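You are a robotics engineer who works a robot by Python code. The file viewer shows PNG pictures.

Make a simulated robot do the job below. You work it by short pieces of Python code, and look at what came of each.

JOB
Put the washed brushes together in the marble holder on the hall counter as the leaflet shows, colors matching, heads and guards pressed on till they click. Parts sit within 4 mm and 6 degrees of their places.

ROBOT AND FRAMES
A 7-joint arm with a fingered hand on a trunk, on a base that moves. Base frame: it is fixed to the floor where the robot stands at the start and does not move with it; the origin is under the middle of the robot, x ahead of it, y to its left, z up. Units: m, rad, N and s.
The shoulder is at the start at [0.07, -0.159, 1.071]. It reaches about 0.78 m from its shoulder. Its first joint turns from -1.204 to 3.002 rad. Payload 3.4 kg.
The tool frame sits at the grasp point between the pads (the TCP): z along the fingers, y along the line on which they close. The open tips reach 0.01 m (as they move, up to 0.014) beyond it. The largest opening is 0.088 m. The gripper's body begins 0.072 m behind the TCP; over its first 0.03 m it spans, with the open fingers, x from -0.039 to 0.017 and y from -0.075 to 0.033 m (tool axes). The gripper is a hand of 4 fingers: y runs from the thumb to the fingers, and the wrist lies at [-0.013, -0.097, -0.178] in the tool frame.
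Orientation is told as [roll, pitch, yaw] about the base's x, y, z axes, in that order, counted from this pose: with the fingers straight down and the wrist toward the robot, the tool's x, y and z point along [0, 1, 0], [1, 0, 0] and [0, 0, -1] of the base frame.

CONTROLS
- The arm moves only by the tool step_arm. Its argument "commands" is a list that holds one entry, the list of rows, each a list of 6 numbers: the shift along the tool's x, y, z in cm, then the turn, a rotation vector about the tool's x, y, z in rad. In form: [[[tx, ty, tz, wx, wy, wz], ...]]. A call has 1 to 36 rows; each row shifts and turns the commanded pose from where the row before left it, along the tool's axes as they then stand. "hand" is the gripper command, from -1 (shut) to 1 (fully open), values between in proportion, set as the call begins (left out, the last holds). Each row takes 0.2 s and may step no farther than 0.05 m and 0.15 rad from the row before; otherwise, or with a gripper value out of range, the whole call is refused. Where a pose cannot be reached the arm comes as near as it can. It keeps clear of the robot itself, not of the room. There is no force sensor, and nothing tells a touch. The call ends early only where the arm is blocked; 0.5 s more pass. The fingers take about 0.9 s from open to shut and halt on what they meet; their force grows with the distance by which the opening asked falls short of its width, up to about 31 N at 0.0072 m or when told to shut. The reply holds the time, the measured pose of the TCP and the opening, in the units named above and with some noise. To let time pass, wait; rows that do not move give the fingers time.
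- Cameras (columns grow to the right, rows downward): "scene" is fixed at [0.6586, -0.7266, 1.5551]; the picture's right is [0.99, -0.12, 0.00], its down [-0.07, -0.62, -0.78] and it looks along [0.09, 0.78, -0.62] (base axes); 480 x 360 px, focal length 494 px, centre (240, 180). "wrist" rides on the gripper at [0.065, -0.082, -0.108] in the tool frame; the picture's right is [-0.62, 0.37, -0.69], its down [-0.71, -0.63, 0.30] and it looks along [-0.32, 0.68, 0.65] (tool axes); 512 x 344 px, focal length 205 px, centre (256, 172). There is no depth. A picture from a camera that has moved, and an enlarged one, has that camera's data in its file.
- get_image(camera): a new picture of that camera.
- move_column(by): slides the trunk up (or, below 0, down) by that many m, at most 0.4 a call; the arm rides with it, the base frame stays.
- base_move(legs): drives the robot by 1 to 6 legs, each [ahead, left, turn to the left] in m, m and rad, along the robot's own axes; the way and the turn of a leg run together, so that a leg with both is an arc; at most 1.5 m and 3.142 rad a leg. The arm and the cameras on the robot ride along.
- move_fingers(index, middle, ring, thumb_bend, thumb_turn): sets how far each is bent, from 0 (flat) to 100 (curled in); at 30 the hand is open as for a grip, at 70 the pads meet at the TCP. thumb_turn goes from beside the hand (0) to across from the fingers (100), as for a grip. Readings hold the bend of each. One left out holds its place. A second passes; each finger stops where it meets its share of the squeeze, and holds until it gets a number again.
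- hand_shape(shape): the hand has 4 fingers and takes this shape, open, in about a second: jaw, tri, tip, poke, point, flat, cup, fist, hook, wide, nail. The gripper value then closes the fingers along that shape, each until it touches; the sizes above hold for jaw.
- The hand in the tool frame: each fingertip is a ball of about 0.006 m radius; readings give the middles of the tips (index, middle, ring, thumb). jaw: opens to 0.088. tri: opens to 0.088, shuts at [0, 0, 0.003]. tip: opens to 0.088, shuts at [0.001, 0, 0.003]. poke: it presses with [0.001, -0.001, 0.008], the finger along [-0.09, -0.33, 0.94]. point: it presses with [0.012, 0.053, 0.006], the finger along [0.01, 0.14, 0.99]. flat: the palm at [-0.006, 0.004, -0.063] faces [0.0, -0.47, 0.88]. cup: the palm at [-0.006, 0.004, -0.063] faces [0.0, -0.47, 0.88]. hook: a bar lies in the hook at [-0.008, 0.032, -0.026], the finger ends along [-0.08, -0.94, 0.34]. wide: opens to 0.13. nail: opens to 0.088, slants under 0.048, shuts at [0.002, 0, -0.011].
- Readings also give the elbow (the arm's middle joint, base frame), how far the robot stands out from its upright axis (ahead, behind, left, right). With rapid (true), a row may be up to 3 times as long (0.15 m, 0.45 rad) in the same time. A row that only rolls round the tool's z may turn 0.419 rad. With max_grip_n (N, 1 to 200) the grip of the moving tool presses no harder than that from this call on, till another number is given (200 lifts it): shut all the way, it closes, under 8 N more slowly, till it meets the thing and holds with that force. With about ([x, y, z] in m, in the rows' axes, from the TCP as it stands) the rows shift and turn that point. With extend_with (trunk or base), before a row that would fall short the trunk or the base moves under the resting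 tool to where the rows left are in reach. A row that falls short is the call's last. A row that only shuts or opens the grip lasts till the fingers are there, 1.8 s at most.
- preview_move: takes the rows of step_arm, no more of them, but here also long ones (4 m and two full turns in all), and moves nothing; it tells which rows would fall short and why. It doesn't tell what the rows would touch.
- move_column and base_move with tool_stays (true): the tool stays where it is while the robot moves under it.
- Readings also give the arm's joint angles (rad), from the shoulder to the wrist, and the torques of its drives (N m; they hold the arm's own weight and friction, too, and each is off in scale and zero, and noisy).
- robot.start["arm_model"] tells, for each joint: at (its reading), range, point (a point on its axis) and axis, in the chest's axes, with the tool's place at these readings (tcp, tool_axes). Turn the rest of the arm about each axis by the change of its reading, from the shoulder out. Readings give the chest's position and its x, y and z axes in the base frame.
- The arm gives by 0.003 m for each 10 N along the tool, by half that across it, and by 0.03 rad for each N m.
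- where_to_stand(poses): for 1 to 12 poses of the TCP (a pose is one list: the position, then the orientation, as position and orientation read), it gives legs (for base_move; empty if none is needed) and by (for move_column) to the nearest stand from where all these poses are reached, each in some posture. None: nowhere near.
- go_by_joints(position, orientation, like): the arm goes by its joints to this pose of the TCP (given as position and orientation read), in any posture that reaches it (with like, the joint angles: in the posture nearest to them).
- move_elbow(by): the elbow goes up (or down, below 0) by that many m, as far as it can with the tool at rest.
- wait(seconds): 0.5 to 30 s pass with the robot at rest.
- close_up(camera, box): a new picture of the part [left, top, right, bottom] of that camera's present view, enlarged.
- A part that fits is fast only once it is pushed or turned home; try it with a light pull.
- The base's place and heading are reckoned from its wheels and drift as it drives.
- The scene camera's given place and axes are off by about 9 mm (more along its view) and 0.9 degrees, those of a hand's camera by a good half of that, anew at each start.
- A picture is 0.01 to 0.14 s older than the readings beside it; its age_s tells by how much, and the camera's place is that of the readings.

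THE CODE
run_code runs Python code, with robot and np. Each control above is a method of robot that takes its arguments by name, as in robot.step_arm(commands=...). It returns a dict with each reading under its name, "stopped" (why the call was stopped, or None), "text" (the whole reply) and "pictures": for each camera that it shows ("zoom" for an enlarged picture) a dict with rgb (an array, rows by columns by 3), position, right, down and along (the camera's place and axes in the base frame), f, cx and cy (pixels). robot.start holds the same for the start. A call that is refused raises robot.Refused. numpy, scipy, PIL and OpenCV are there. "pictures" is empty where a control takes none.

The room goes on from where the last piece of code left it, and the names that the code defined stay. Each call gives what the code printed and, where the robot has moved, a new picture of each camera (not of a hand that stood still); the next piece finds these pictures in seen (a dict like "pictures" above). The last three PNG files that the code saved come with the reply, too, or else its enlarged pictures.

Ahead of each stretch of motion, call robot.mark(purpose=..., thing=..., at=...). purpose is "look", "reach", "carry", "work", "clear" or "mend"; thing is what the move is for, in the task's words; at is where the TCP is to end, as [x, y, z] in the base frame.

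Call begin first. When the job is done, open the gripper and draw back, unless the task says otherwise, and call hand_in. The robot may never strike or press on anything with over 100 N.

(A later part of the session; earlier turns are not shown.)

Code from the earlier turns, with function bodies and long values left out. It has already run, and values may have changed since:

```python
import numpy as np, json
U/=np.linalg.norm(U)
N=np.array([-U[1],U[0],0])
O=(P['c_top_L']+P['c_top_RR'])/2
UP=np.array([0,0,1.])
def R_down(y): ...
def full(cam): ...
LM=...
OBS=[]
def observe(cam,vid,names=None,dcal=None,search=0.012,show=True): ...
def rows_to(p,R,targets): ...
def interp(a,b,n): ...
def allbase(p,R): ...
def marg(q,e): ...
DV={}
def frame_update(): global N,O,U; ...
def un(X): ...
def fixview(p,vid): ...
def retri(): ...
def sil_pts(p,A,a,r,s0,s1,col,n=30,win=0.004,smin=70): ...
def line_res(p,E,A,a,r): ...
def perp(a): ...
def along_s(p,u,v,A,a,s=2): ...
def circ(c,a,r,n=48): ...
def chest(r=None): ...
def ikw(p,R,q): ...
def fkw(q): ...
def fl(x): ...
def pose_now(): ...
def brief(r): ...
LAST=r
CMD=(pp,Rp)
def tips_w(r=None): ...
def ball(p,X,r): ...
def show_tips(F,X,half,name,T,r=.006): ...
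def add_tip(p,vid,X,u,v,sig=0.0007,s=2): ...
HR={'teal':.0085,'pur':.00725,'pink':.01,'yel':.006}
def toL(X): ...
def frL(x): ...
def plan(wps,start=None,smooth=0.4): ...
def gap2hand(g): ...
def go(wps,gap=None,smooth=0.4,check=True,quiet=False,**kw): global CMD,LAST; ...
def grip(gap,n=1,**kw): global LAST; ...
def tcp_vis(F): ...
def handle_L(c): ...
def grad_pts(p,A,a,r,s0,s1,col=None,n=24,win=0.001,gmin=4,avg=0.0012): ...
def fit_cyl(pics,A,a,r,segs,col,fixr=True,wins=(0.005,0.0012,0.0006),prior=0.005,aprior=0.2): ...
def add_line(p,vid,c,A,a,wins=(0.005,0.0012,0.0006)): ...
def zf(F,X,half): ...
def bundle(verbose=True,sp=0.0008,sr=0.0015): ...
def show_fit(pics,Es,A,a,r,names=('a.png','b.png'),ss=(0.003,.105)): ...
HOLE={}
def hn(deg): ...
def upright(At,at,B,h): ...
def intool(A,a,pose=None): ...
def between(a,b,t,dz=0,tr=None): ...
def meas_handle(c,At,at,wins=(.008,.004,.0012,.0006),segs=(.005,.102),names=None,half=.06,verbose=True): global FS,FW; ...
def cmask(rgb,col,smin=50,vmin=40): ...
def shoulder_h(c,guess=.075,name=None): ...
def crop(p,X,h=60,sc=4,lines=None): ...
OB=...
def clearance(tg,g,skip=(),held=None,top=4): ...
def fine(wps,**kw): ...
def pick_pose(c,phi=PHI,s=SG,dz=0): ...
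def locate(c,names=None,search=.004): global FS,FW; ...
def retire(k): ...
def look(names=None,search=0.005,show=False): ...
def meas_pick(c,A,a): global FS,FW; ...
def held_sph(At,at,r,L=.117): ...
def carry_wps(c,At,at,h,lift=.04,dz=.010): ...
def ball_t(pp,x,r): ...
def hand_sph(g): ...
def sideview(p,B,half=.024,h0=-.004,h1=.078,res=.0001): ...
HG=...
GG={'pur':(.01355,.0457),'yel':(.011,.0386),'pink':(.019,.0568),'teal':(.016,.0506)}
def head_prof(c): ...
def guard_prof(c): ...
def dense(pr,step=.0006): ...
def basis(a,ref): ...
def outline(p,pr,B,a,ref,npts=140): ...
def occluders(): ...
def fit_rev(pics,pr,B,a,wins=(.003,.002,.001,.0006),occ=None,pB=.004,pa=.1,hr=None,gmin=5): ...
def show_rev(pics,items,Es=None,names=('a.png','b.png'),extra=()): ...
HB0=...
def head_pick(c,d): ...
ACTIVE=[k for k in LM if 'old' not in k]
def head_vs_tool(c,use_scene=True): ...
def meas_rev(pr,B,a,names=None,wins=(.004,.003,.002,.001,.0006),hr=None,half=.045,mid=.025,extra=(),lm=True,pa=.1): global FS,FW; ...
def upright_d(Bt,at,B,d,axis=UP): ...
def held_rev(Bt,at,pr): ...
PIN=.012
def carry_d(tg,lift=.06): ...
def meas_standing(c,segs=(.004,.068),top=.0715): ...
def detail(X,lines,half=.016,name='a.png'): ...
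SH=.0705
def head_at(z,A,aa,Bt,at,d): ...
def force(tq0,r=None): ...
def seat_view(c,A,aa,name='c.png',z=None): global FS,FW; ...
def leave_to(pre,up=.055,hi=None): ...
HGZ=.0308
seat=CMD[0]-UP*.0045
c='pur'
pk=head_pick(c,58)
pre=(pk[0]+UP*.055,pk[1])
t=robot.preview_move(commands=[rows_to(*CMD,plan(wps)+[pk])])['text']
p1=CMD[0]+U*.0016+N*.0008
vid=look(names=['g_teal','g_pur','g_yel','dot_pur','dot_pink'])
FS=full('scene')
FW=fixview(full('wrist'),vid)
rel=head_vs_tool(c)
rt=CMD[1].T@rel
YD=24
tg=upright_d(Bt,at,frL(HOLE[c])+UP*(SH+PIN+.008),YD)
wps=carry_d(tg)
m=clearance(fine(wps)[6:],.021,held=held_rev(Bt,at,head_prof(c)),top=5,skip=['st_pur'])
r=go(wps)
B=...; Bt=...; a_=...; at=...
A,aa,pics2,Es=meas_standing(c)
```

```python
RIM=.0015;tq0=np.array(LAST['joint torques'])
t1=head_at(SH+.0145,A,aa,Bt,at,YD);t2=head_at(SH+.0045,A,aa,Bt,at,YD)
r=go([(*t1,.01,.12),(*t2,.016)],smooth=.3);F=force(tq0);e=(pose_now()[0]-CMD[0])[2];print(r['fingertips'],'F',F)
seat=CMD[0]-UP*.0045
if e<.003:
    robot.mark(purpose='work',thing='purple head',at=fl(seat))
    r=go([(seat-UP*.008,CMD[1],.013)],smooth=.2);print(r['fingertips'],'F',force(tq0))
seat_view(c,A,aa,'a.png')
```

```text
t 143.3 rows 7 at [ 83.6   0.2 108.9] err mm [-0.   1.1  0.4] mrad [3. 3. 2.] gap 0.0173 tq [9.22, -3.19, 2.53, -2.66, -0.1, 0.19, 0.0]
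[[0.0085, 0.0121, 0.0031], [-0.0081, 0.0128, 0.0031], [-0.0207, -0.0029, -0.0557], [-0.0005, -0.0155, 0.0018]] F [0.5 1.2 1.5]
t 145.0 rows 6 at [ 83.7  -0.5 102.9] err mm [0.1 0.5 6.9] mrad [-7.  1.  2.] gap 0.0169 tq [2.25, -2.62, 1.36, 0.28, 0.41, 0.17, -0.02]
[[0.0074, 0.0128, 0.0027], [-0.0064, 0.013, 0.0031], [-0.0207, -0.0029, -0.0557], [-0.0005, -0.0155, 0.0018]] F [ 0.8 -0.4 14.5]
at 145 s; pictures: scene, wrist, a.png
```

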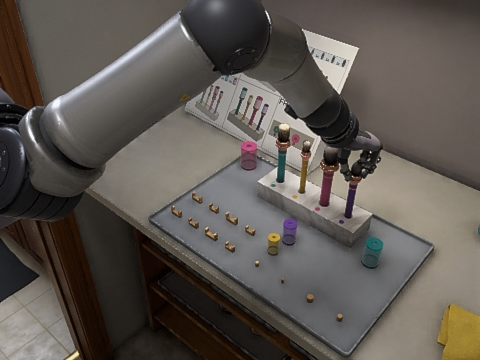

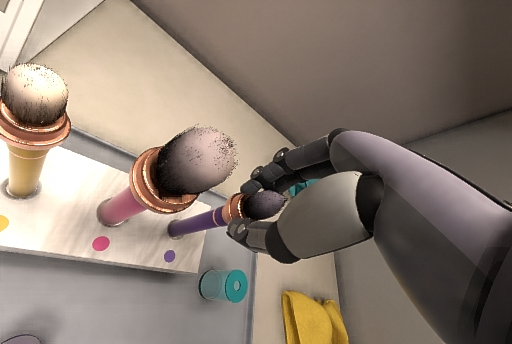

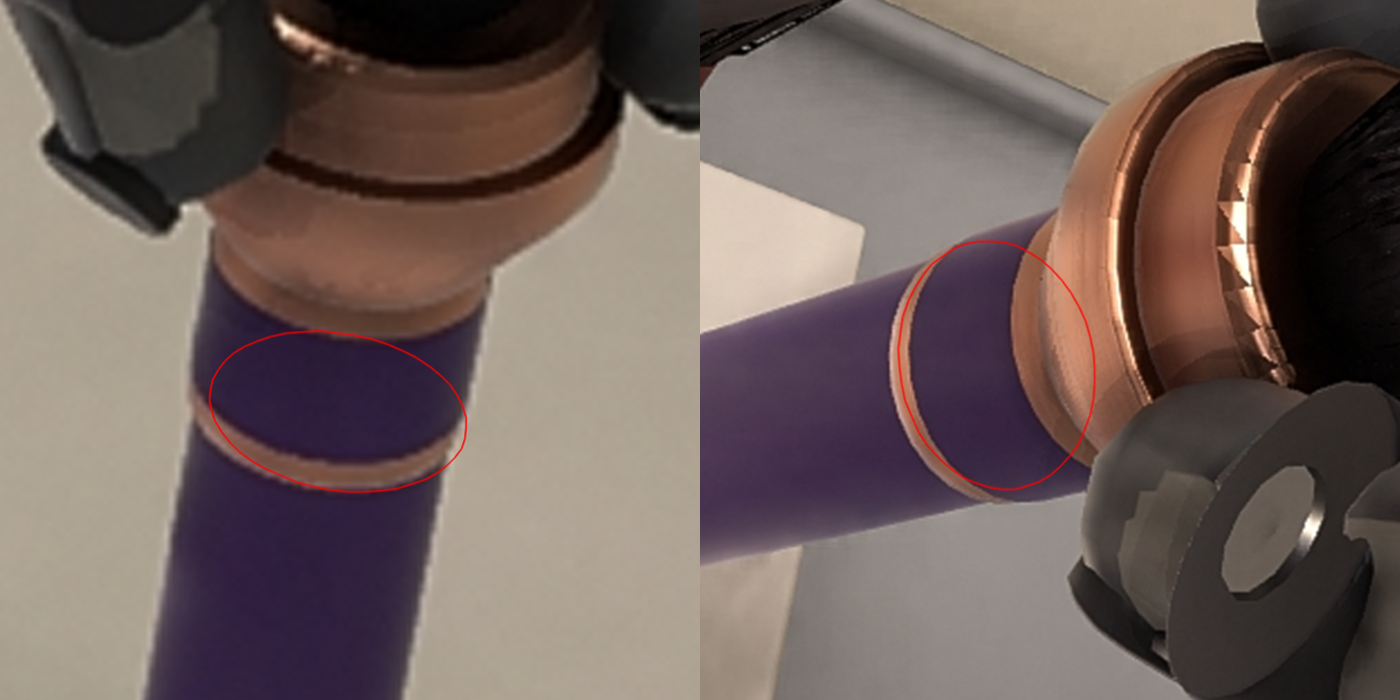

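```python
r=go([(seat+UP*.0025,CMD[1],.02)],smooth=.2);print(r['fingertips'],'F',force(tq0))
seat_view(c,A,aa,'b.png')
OB['st_pur']=(*HOLE['pur'][:2],.013,SH+.031);OB['sb_pur']=(*HOLE['pur'][:2],.0094,SH+.063)
n=len(OBS);observe('scene','S',names=['g_teal','g_pur','g_yel','g_pink'],search=.004,show=False);del OBS[n:]
GD=.0045
def guard_pick(c,d): return LM['g_'+c]-UP*GD,R_down(hn(d))
sq=[(CMD[0]+UP*.05,CMD[1])];OBs=dict(OB)
for g,d in[('teal',28),('pur',35),('yel',30),('pink',20)]:
    p_,R_=guard_pick(g,d);print(g,toL(p_)*1000);clearance([(p_,R_)],2*GG[g][0]+.012,skip=['g_'+g,'tray'],top=3);OB.pop('g_'+g)
    Rt=R_down(hn(24));top=frL(HOLE[g])+UP*(SH+.0243+GG[g][1]-GD);clearance([(top,Rt)],2*GG[g][0]+.01,skip=['st_'+g,'sb_'+g],top=3);OB['sb_'+g]=(*HOLE[g][:2],GG[g][0],SH+.0243+GG[g][1])
    sq+=[(p_+UP*.04,R_),(p_,R_),(p_+UP*.07,R_),(top+UP*.065-N*.03,Rt),(top,Rt),(top+UP*.03,Rt)]
OB=OBs
print(robot.preview_move(commands=[rows_to(*CMD,sq)])['text'])
```

```text
t 146.1 rows 4 at [ 84.2   0.5 105.5] err mm [ 0.6  1.5 -1. ] mrad [-0. -2.  1.] gap 0.0153 tq [10.75, -4.17, 3.17, -3.47, -0.03, 0.11, -0.01]
[[0.0074, 0.0128, 0.0027], [-0.0068, 0.0126, 0.0039], [-0.0207, -0.0029, -0.0557], [0.0007, -0.015, 0.0016]] F [ 0.9  3.3 -3.1]
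S g_teal off mm [0.02 0.05] r 15.94 in 0.99
S g_pur off mm [0.03 0.05] r 13.48 in 0.97
S g_yel off mm [-0.01  0.01] r 10.94 in 1.00
S g_pink off mm [-0.    0.01] r 18.95 in 0.99
teal [164.6166 -43.0712   4.2486]
clear: holder 39(row 0,s2), st_pur 60(row 0,s8), st_pink 60(row 0,s12) of 1
clear: sb_yel 32(row 0,s1), st_yel 44(row 0,s1), sb_pink 66(row 0,s6) of 1
pur [ 15.6042 -99.0533  -0.6508]
clear: g_yel 8(row 0,s2), holder 24(row 0,s14), st_pink 36(row 0,s15) of 1
clear: sb_pink 29(row 0,s3), st_pink 39(row 0,s2), sb_yel 90(row 0,s3) of 1
yel [  10.304  -142.4405   -7.6732]
clear: holder 64(row 0,s15), st_pink 80(row 0,s15), sb_pink 83(row 0,s15) of 1
clear: sb_pink 10(row 0,s6), sb_teal 28(row 0,s3), st_pink 29(row 0,s1) of 1
pink [-204.3534   36.1202   10.2753]
clear: leaflet 43(row 0,s14), holder 59(row 0,s6), sb_teal 71(row 0,s8) of 1
clear: sb_pur 25(row 0,s1), sb_yel 36(row 0,s2), st_pur 47(row 0,s1) of 1
every row is in reach
fingertips at the last pose, as now bent (base frame): [[0.918, 0.03, 1.06], [0.923, 0.017, 1.059], [0.912, -0.002, 1.118], [0.894, 0.014, 1.061]]
at 146 s; pictures: scene, wrist, b.png
```

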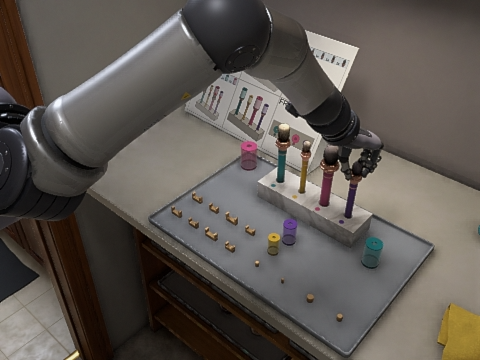

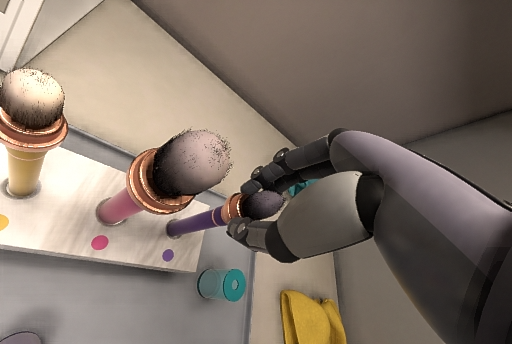

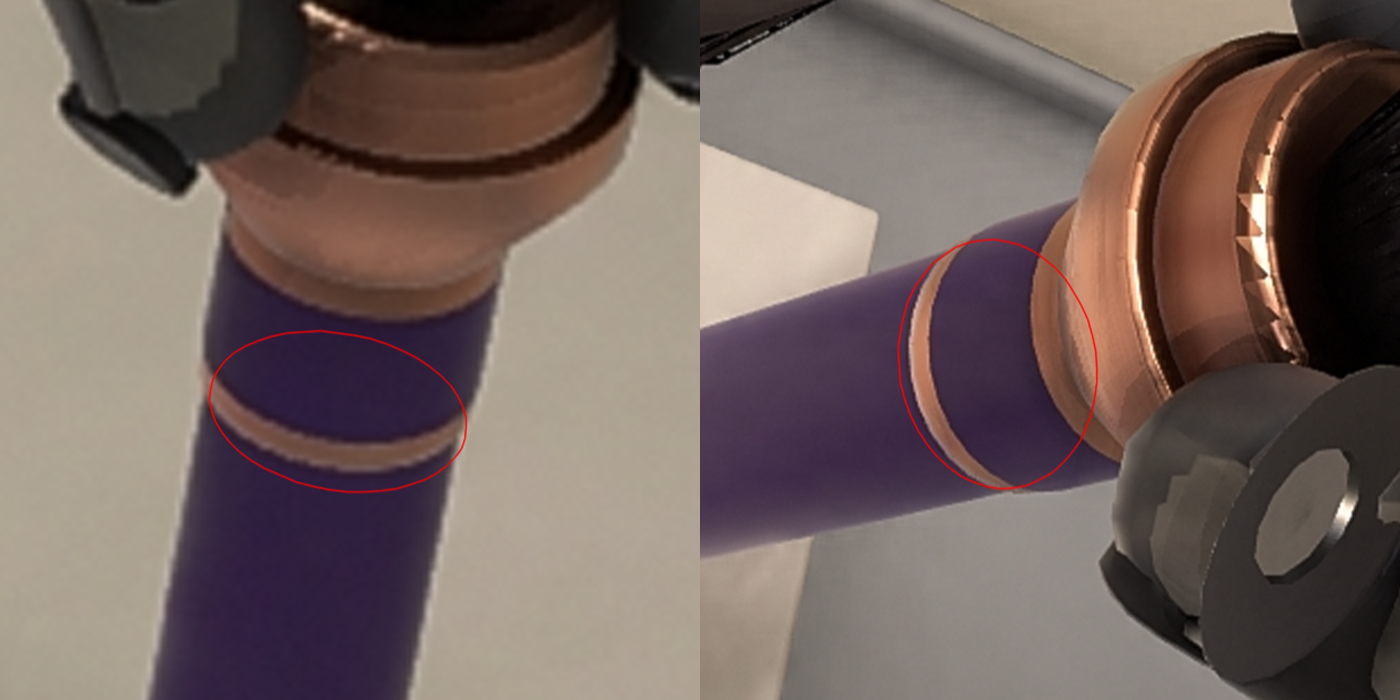

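```python
r=go([(seat-UP*.0015,CMD[1],.02)],smooth=.2)
c='teal';pk=guard_pick(c,28);pre=(pk[0]+UP*.026,pk[1])
u=(CMD[0]+UP*.05,CMD[1]);m=between(u,pre,.85);m=(m[0]*[1,1,0]+UP*(u[0][2]-.03),m[1])
wps=[(*u,.1),(*m,.16),(pre[0]+UP*.03,pre[1],.16),(*pre,.08)]
mm=clearance(fine(wps),.044,top=5,skip=['st_pur','sb_pur']);clearance(fine(wps)[8:],.044,top=3);assert mm>.004
robot.mark(purpose='clear',thing='purple head',at=fl(wps[0][0]))
r=grip(.044)
robot.mark(purpose='reach',thing='teal guard',at=fl(pk[0]))
r=go(wps);print(r['joint angles'])
def guard_vs_tool(c,names=None):
    global FS,FW
    vid=look(names=names);bundle(False);FS=full('scene');FW=full('wrist')
    if vid in DV:FW=fixview(FW,vid)
    X=LM['g_'+c];pv,Rv=tcp_vis(FW);Mx=np.c_[U,N,UP]
    print('guard top from tool: vis',np.round((X-pv)@Mx*1000,1),'read',np.round((X-pose_now()[0])@Mx*1000,1),'cmd',np.round((X-CMD[0])@Mx*1000,1))
    pics=[zf(F,X-UP*.015,.045) for F in(FS,FW)];show_rev(pics,[(guard_prof(c),X-UP*GG[c][1],UP)]);return (X-pv)*.65+(X-pose_now()[0])*.35
rel=guard_vs_tool(c)
```

```text
t 146.8 rows 2 at [ 83.1  -0.8 104.1] err mm [-0.5  0.1  1.6] mrad [-0. -2.  2.] gap 0.0153 tq [8.71, -3.97, 2.8, -2.85, -0.07, 0.24, 0.04]
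clear: g_teal 16(row 32,s2), sb_pink 24(row 0,s5), st_pink 27(row 0,s2), holder 47(row 32,s2), tray 63(row 32,s0) of 33
clear: sb_pur 11(row 1,s0), g_teal 16(row 24,s2), sb_pink 32(row 0,s3) of 25
t 148.2 gap 0.0437 bend [50.0, 50.0, 96.0, 50.0, 100.0] tips [[0.0071, 0.0282, 0.0036], [-0.0068, 0.0285, 0.0038], [-0.0211, -0.0054, -0.047], [0.0007, -0.0292, 0.0025]] None
t 150.9 rows 11 at [163.1 -42.8  30.3] err mm [-1.5  0.2  0. ] mrad [-1. -2. -2.] gap 0.044 tq [8.87, -4.75, 3.85, -3.18, -0.2, -0.01, 0.02]
[2.337, 0.826, 0.009, 1.642, -2.033, -0.363, 1.578]
w34 dot_pur off mm [ 0.5  -0.81] r 5.52 in 1.00
w34 g_teal off mm [ 0.91 -1.19] r 16.09 in 0.79
guard top from tool: vis [  1.7   1.  -21.1] read [  1.6  -0.2 -21.5] cmd [  0.1   0.  -21.5]
at 151 s; pictures: scene, wrist, a.png, b.png
```

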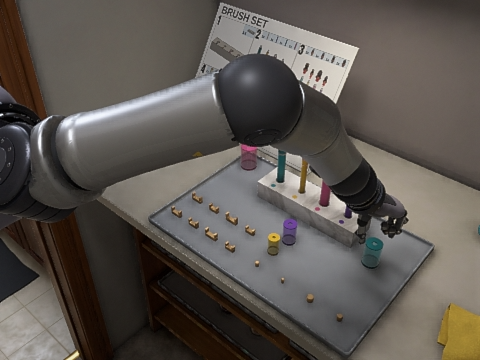

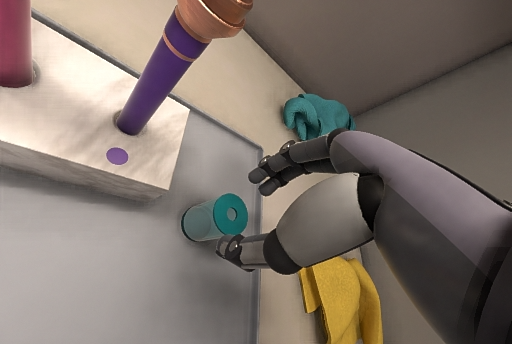

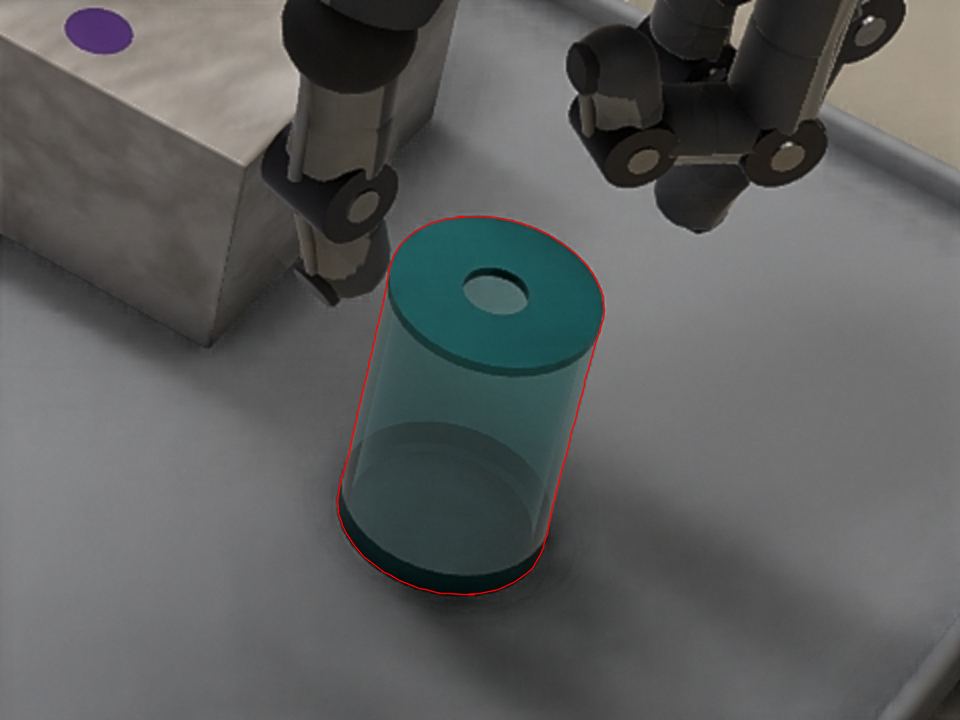

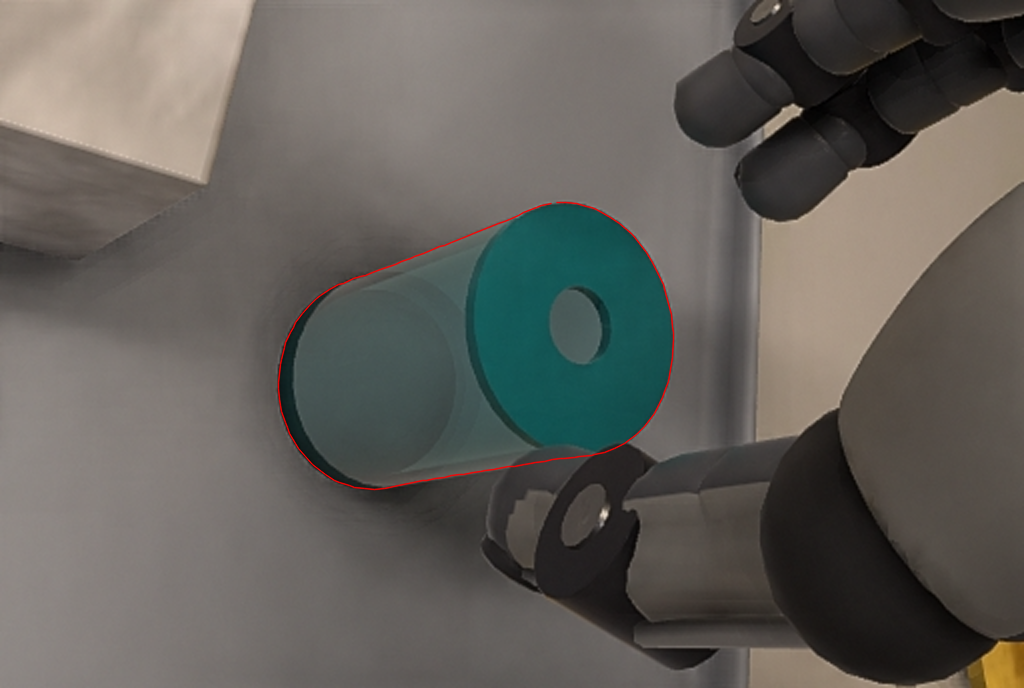

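```python
GD=.007
def take_guard(c,rel,gap=None,force_n=9):
    p1=CMD[0]+rel*[1,1,0]+CMD[1][:,1]*.0004
    r=go([(p1-UP*.005,CMD[1],.025),(p1+UP*(rel[2]-GD),CMD[1],.05)],gap=gap)
    retire('g_'+c);ACTIVE.remove('g_'+c);X=LM['g_'+c].copy();OB.pop('g_'+c)
    r=grip(0,max_grip_n=force_n)
    return meas_rev(guard_prof(c),X-UP*GG[c][1],UP.copy(),wins=(.003,.002,.001,.0006))
B,a_,Bt,at,pics=take_guard(c,rel)
```

```text
t 152.5 rows 6 at [167.7 -42.1   0.4] err mm [ 1.2  0.  -1.6] mrad [-1. -2. -2.] gap 0.044 tq [8.88, -4.3, 3.86, -2.92, -0.18, -0.05, 0.04]
t 154.2 gap 0.025 bend [59.0, 60.0, 99.0, 57.0, 100.0] tips [[0.0072, 0.0168, 0.0034], [-0.0065, 0.0167, 0.0031], [-0.0216, -0.0066, -0.051], [-0.0003, -0.0203, 0.0023]] None
w35 dot_pur off mm [1.05 0.16] r 5.48 in 1.00
base [165.11 -42.98 -41.61] lean [0.62 1.84] [(67, 98), (96, 104)] in tool [ 0.83 -1.29 43.63] [ 0.006  0.033 -0.999]
at 154 s; pictures: scene, wrist, a.png, b.png
```

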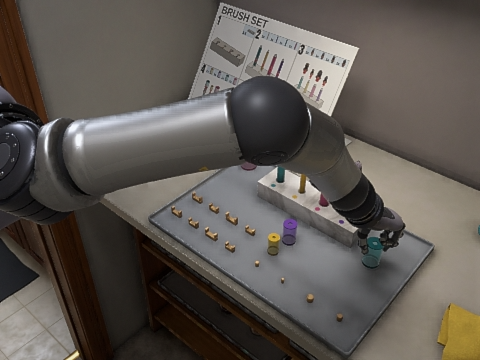

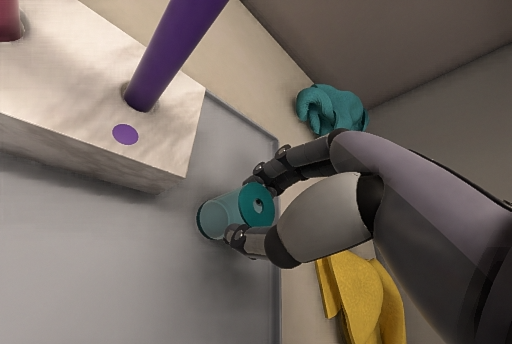

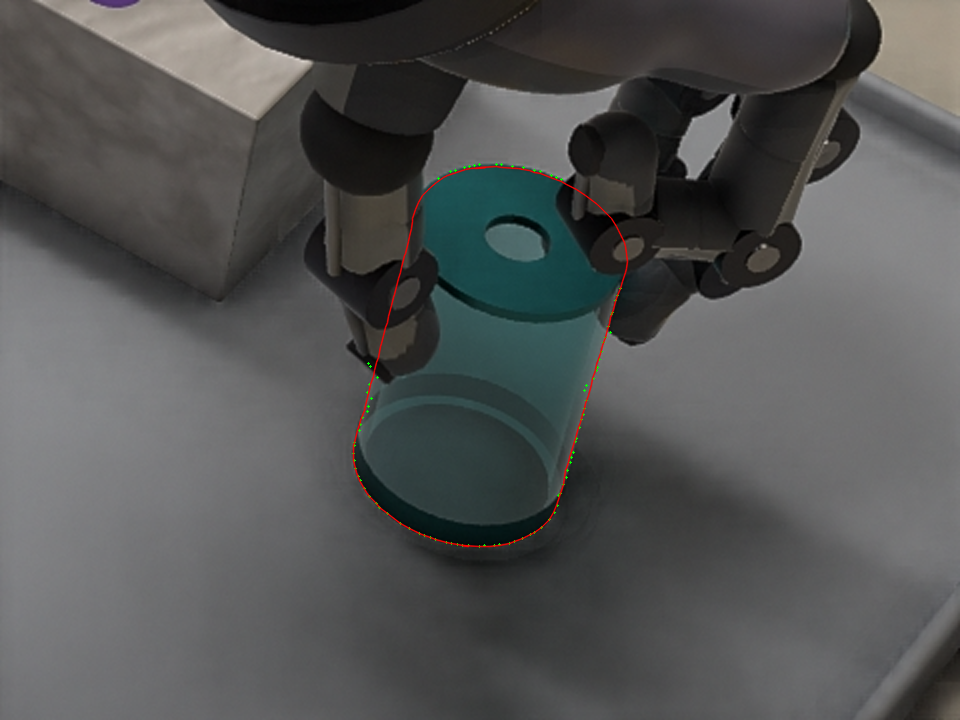

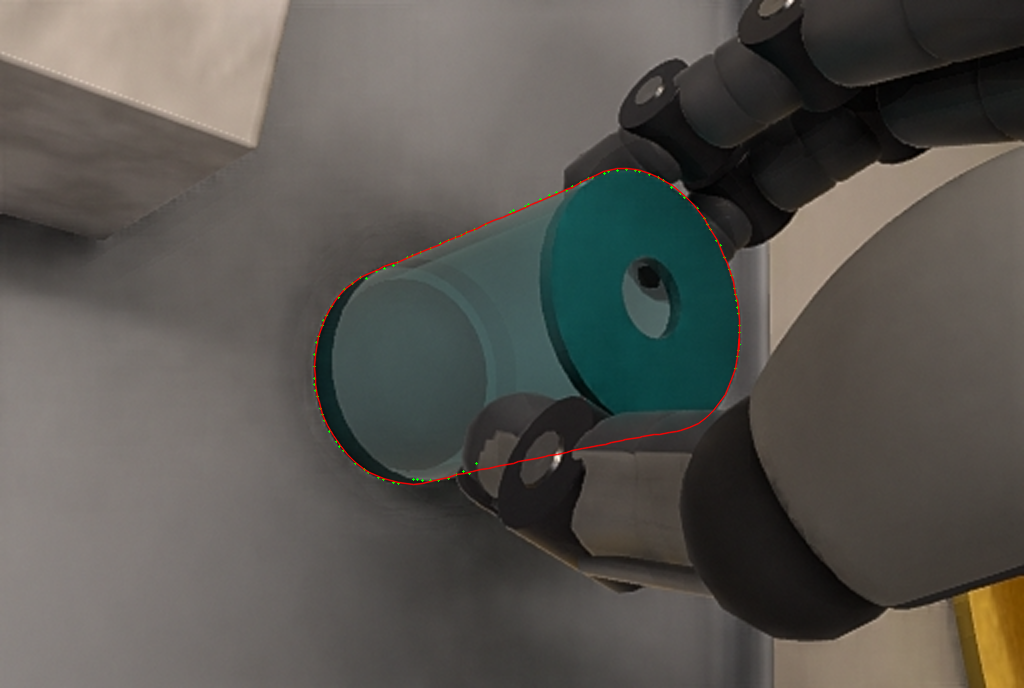

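```python
HX={'teal':.0009,'yel':.00035,'pink':-.0002,'pur':-.00085}
for k in HX:HOLE[k]=HOLE[k]+[HX[k],0,0]
def held_guard(Bt,at,c): return np.array([np.r_[Bt+at*s,GG[c][0]*1.15] for s in(GG[c][0]*.9,GG[c][1]*.6)])
def carry_guard(c,Bt,at,YD):
    top=SH+.0013+HG[c]['top'];tg=upright_d(Bt,at,frL(HOLE[c])+UP*(top+.007),YD)
    up=(CMD[0]+UP*.05,CMD[1]);zc=frL([0,0,.157])[2]+Bt[2];zc=max(zc,tg[0][2]+.012)
    def at_(t,z,n):
        m=between(up,tg,t);l=toL(m[0]);return frL([l[0],min(l[1],n) if n is not None else l[1],z-O[2]]),m[1]
    return [(*up,.11),(*at_(.3,(up[0][2]+2*zc)/3,-.06),.18),(*at_(.85,zc,-.035),.18),(*at_(1,tg[0][2]+.012,None),.12),(*tg,.06)],tg
YD=24
wps,tg=carry_guard(c,Bt,at,YD)
m=clearance(fine(wps)[6:],.027,held=held_guard(Bt,at,c),top=5,skip=['sb_'+c]);assert m>.004
robot.mark(purpose='carry',thing='teal guard',at=fl(tg[0]-UP*.049))
r=go(wps);print(r['fingertips'],r['joint angles'])
def meas_guard(c,tg):
    B,a,Bt2,at2,pics=meas_rev(guard_prof(c),tg[0]+tg[1]@Bt,UP.copy(),mid=.02,half=.05,wins=(.005,.003,.002,.001,.0006))
    H0=frL(HOLE[c])+UP*(SH+.0013);ph=[zf(F,H0+UP*.03,.04) for F in(FS,FW)]
    H,ha,info,Es=fit_rev(ph,head_prof(c),H0,UP.copy(),wins=(.002,.001,.0006),pB=.001,pa=.01,hr=(.002,.058),occ=np.vstack([occluders(),[np.r_[B+a*s,GG[c][0]] for s in(.008,.02,.035)]]))
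    print('head off nominal',np.round((H-H0)@np.c_[U,N,UP]*1000,2),'lean',np.round(np.degrees([ha@U,ha@N]),2),info,'| guard base off seat axis',np.round((B-H-ha*.027)@np.c_[U,N,UP]*1000,2))
    show_rev(pics,[(guard_prof(c),B,a),(head_prof(c),H,ha)]);return B,a,Bt2,at2,H,ha
B,a_,Bt,at,H,ha=meas_guard(c,tg)
```

```text
clear: sb_pink 15(row 21,s21), sb_pur 19(row 13,s14), tray 24(row 0,s21), st_pur 27(row 13,s21), holder 28(row 0,s21) of 42
t 157.9 rows 16 at [-82.1  -0.6 187.5] err mm [0.6 0.  0. ] mrad [-2.  4.  1.] gap 0.0245 tq [9.51, -1.35, 2.42, -3.74, -0.33, 0.2, 0.02]
[[0.0072, 0.0168, 0.0034], [-0.0065, 0.0167, 0.0031], [-0.0208, -0.0043, -0.0549], [-0.0003, -0.0203, 0.0023]] [2.574, 0.279, 0.323, 1.794, -1.424, -0.648, 1.548]
w36 dot_teal off mm [-1.63  0.89] r 5.44 in 1.00
w36 dot_yel off mm [-1.82  1.09] r 5.43 in 1.00
w36 dot_pink off mm [-1.97  1.3 ] r 5.44 in 1.00
w36 dot_pur off mm [-2.17  1.51] r 5.42 in 1.00
w36 g_pur off mm [-1.74  1.51] r 13.41 in 0.58
w36 g_pink off mm [-1.52  0.32] r 18.94 in 0.65
base [-83.1    0.49 145.51] lean [ 0.11 -0.28] [(67, 97), (85, 103)] in tool [ 0.53 -0.65 41.97] [ 0.002  0.03  -1.   ]
head off nominal [-0.7  -0.03  0.48] lean [-0.15  0.53] [(64, 82), (44, 77)] | guard base off seat axis [ 1.29  0.27 46.23]
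at 158 s; pictures: scene, wrist, a.png, b.png
```

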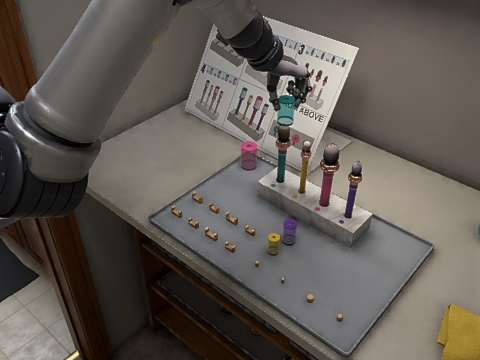

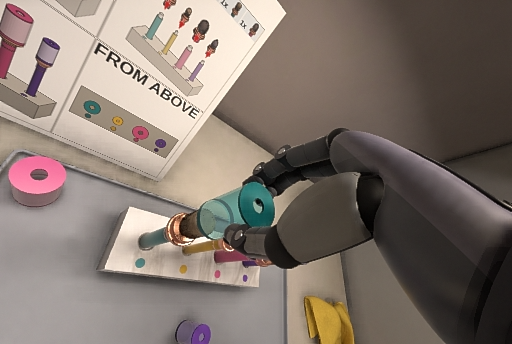

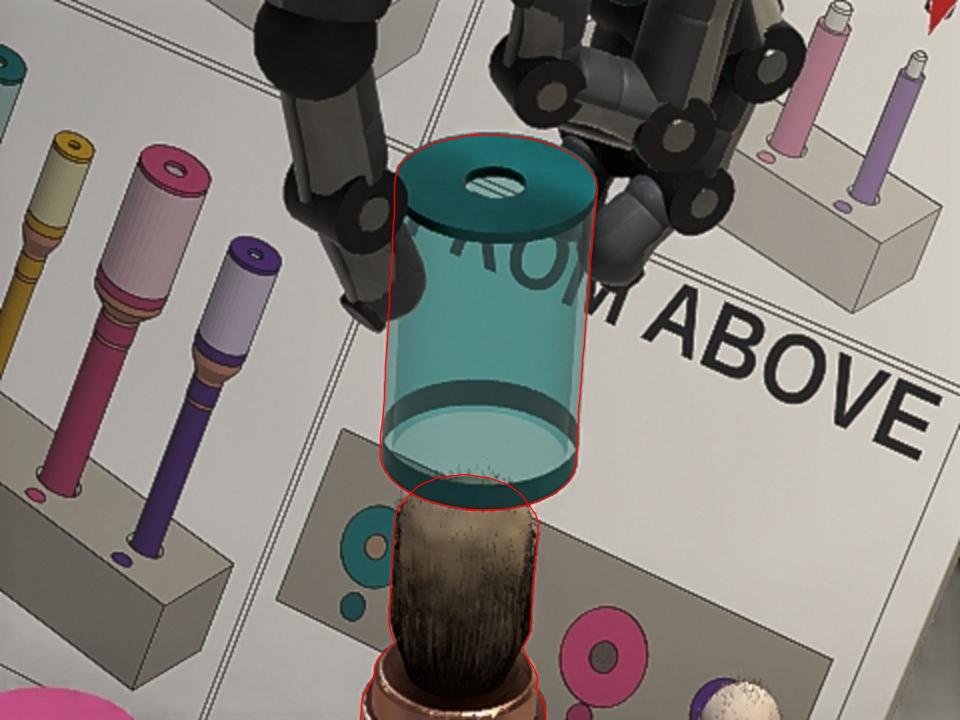

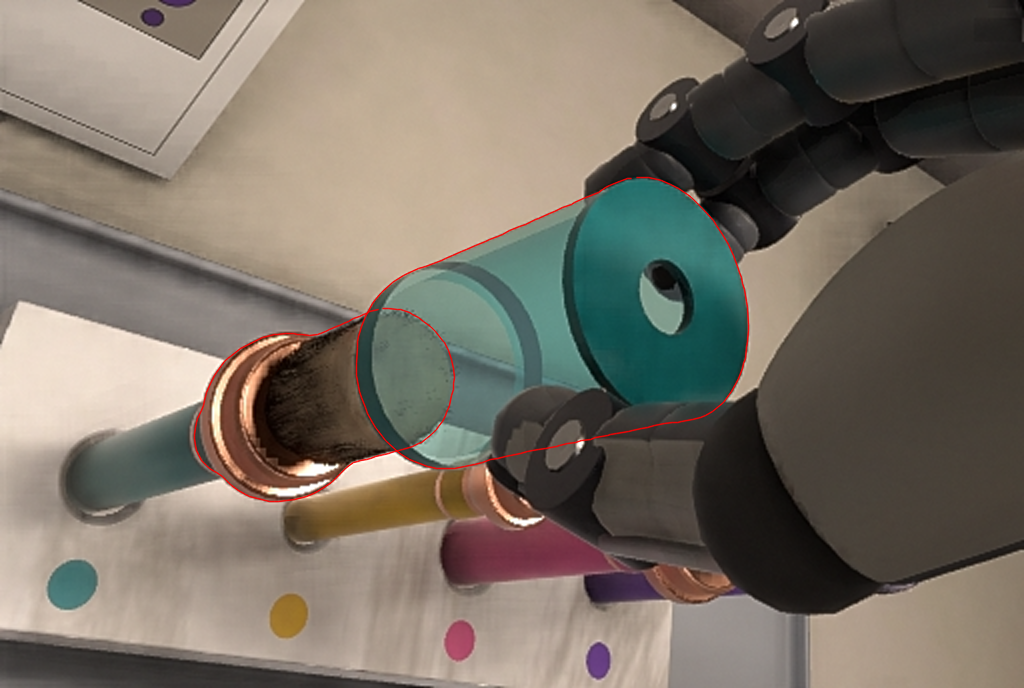

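```python
def guard_at(z,H,ha,Bt,at,d): return upright_d(Bt,at,H+ha*.027+UP*(z-.027),d)
def lower_guard(c,H,ha,Bt,at):
    t1=guard_at(HG[c]['top']+.003,H,ha,Bt,at,YD);t2=guard_at(.033,H,ha,Bt,at,YD)
    r=go([(*t1,.012,.12),(*t2,.035)],smooth=.3)
    B,a,Bt2,at2,pics=meas_rev(guard_prof(c),t2[0]+t2[1]@Bt,UP.copy(),mid=.01,half=.04,wins=(.002,.001,.0006))
    ph=[zf(F,H+UP*.015,.03) for F in(FS,FW)]
    H,ha,info,Es=fit_rev(ph,head_prof(c),H,ha,wins=(.0015,.001,.0006),pB=.0007,pa=.005,hr=(.002,.0232),occ=np.vstack([occluders(),[np.r_[B+a*s,GG[c][0]] for s in(.012,.02,.035)]]))
    print('head',info,np.round((toL(H)-HOLE[c])*1000,2),'guard base from flange top',np.round((B-H-ha*.023)@np.c_[U,N,UP]*1000,2))
    show_rev(pics,[(guard_prof(c),B,a),(head_prof(c),H,ha)]);return B,a,Bt2,at2,H,ha
B,a_,Bt,at,H,ha=lower_guard(c,H,ha,Bt,at)
```

```text
t 160.2 rows 9 at [-82.6  -1.  146.3] err mm [ 1.5 -0.4 -0.9] mrad [-0.  2. -0.] gap 0.0245 tq [10.02, -1.28, 2.1, -3.73, -0.29, 0.1, 0.03]
w37 dot_teal off mm [ 0.34 -0.18] r 5.45 in 1.00
w37 dot_yel off mm [ 0.19 -0.03] r 5.43 in 1.00
w37 dot_pink off mm [0.05 0.11] r 5.45 in 1.00
w37 dot_pur off mm [-0.1   0.24] r 5.43 in 1.00
w37 g_pink off mm [ 0.49 -0.62] r 18.93 in 0.75
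base [-84.98   0.14 105.16] lean [-0.14  0.18] [(67, 94), (94, 105)] in tool [ 1.03 -0.96 42.07] [ 0.005  0.032 -0.999]
head [(32, 39), (14, 37)] [-0.79  0.26 72.32] guard base from flange top [-0.48 -0.26  9.85]
at 160 s; pictures: scene, wrist, a.png, b.png
```

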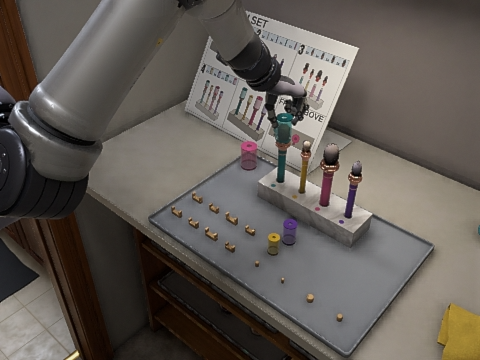

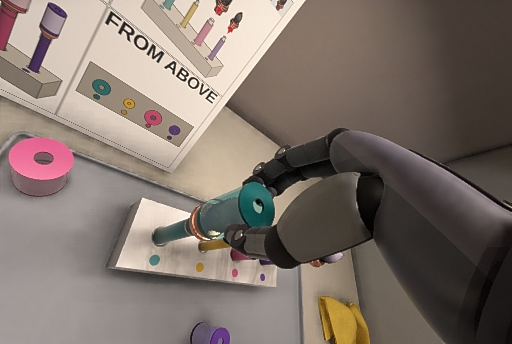

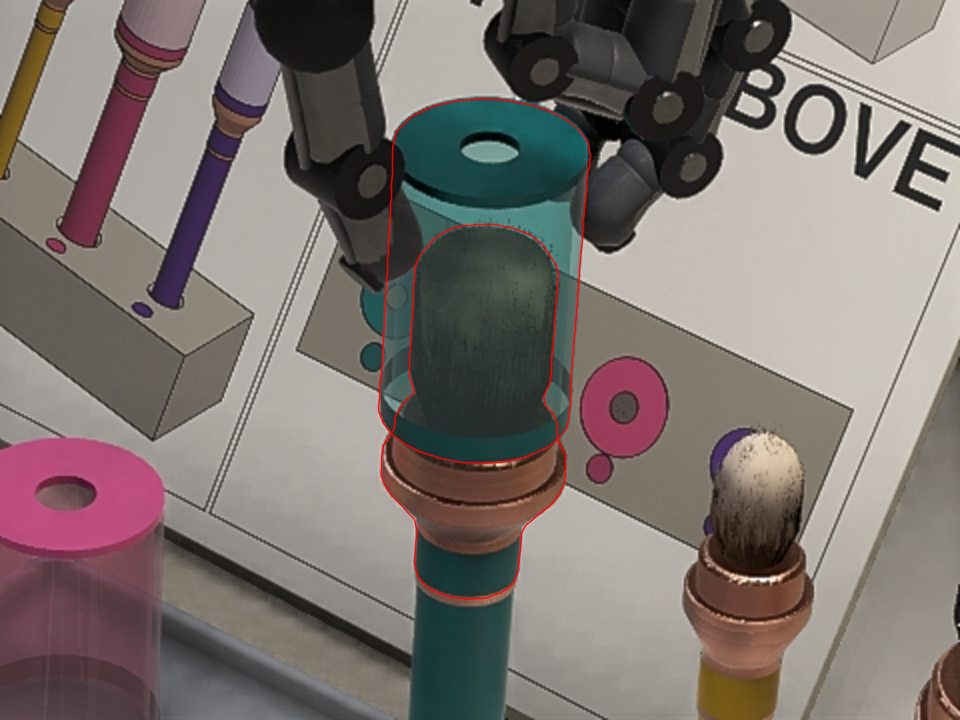

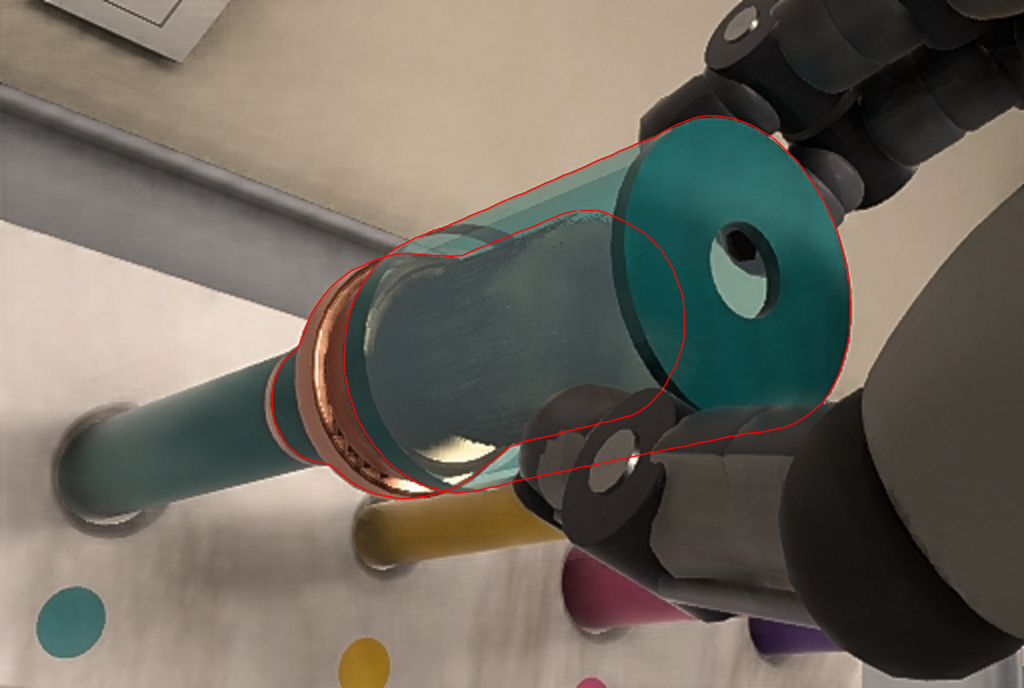

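```python
tq0=np.array(LAST['joint torques']);d=(B-H-ha*.023);seat=CMD[0]-d
robot.mark(purpose='work',thing='teal guard',at=fl(seat))
r=go([(seat+UP*.008,CMD[1],.008),(seat-UP*.004,CMD[1],.013)],smooth=.2);print(r['fingertips'],'F',force(tq0))
def guard_view(c,H,name):
    global FS,FW
    FS=full('scene');FW=full('wrist');detail(H+UP*.024,[circ(H+UP*.023,UP,GG[c][0])],half=.026,name=name)
guard_view(c,H,'a.png')
```

```text
t 161.8 rows 7 at [-83.6   0.7 136.9] err mm [0.  1.1 3.5] mrad [-3.  3. -0.] gap 0.025 tq [6.34, -1.05, 1.19, -1.71, 0.08, 0.14, -0.03]
[[0.0072, 0.0168, 0.0034], [-0.0065, 0.0167, 0.0031], [-0.0209, -0.0027, -0.0546], [-0.0003, -0.0203, 0.0023]] F [-0.2 -0.3  7.5]
at 162 s; pictures: scene, wrist, a.png
```

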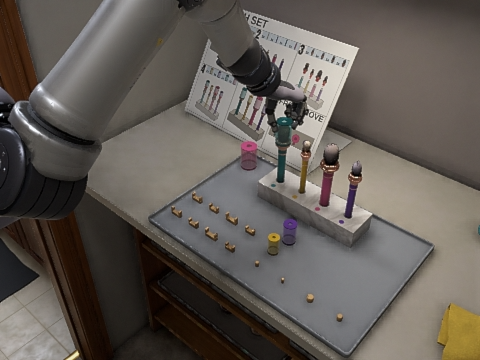

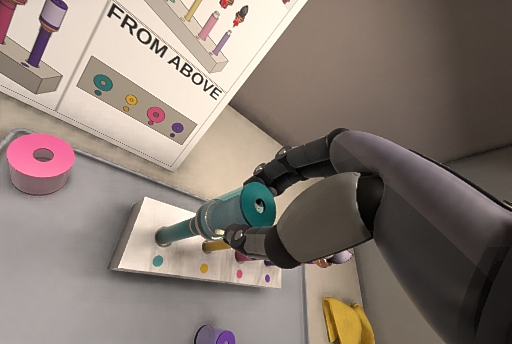

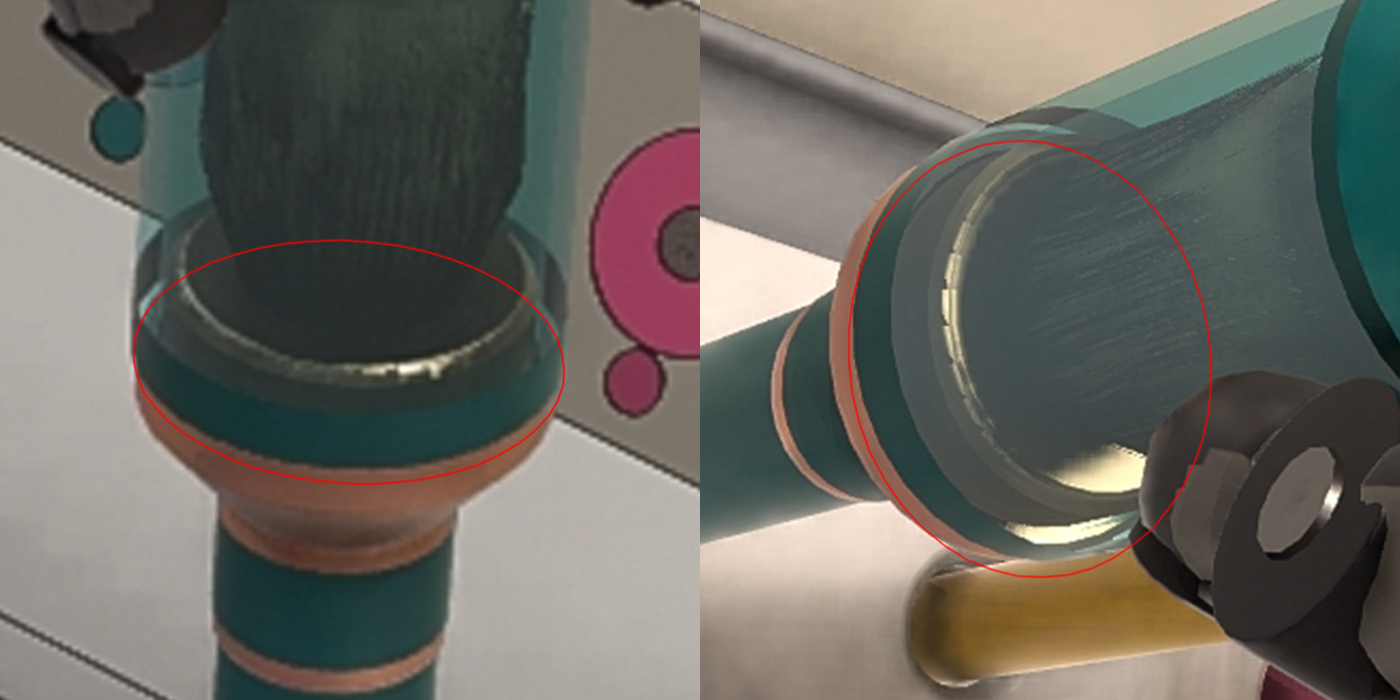

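```python
r=go([(seat-UP*.007,CMD[1],.015)],smooth=.2);print(r['fingertips'],'F',force(tq0))
guard_view(c,H,'a.png')
r=go([(seat+UP*.0035,CMD[1],.02)],smooth=.2);print(r['fingertips'],'F',force(tq0))
guard_view(c,H,'b.png')
```

```text
t 162.6 rows 2 at [-82.9  -0.6 136.6] err mm [ 0.7 -0.3  6.2] mrad [-7.  4. -0.] gap 0.0252 tq [4.15, -0.91, 0.87, -0.48, 0.27, 0.14, -0.09]
[[0.0072, 0.0168, 0.0034], [-0.0065, 0.0167, 0.0031], [-0.0209, -0.0027, -0.0546], [-0.0003, -0.0203, 0.0023]] F [-0.3  0.  11.5]
t 163.9 rows 4 at [-84.3  -0.3 138.5] err mm [-0.7  0.  -2.4] mrad [-0.  2. -0.] gap 0.0245 tq [11.2, -0.5, 2.5, -3.85, -0.16, -0.03, -0.06]
[[0.0072, 0.0168, 0.0034], [-0.0065, 0.0167, 0.0031], [-0.0209, -0.0027, -0.0546], [-0.0003, -0.0203, 0.0023]] F [ 0.1  3.1 -3.6]
at 164 s; pictures: scene, wrist, a.png, b.png
```

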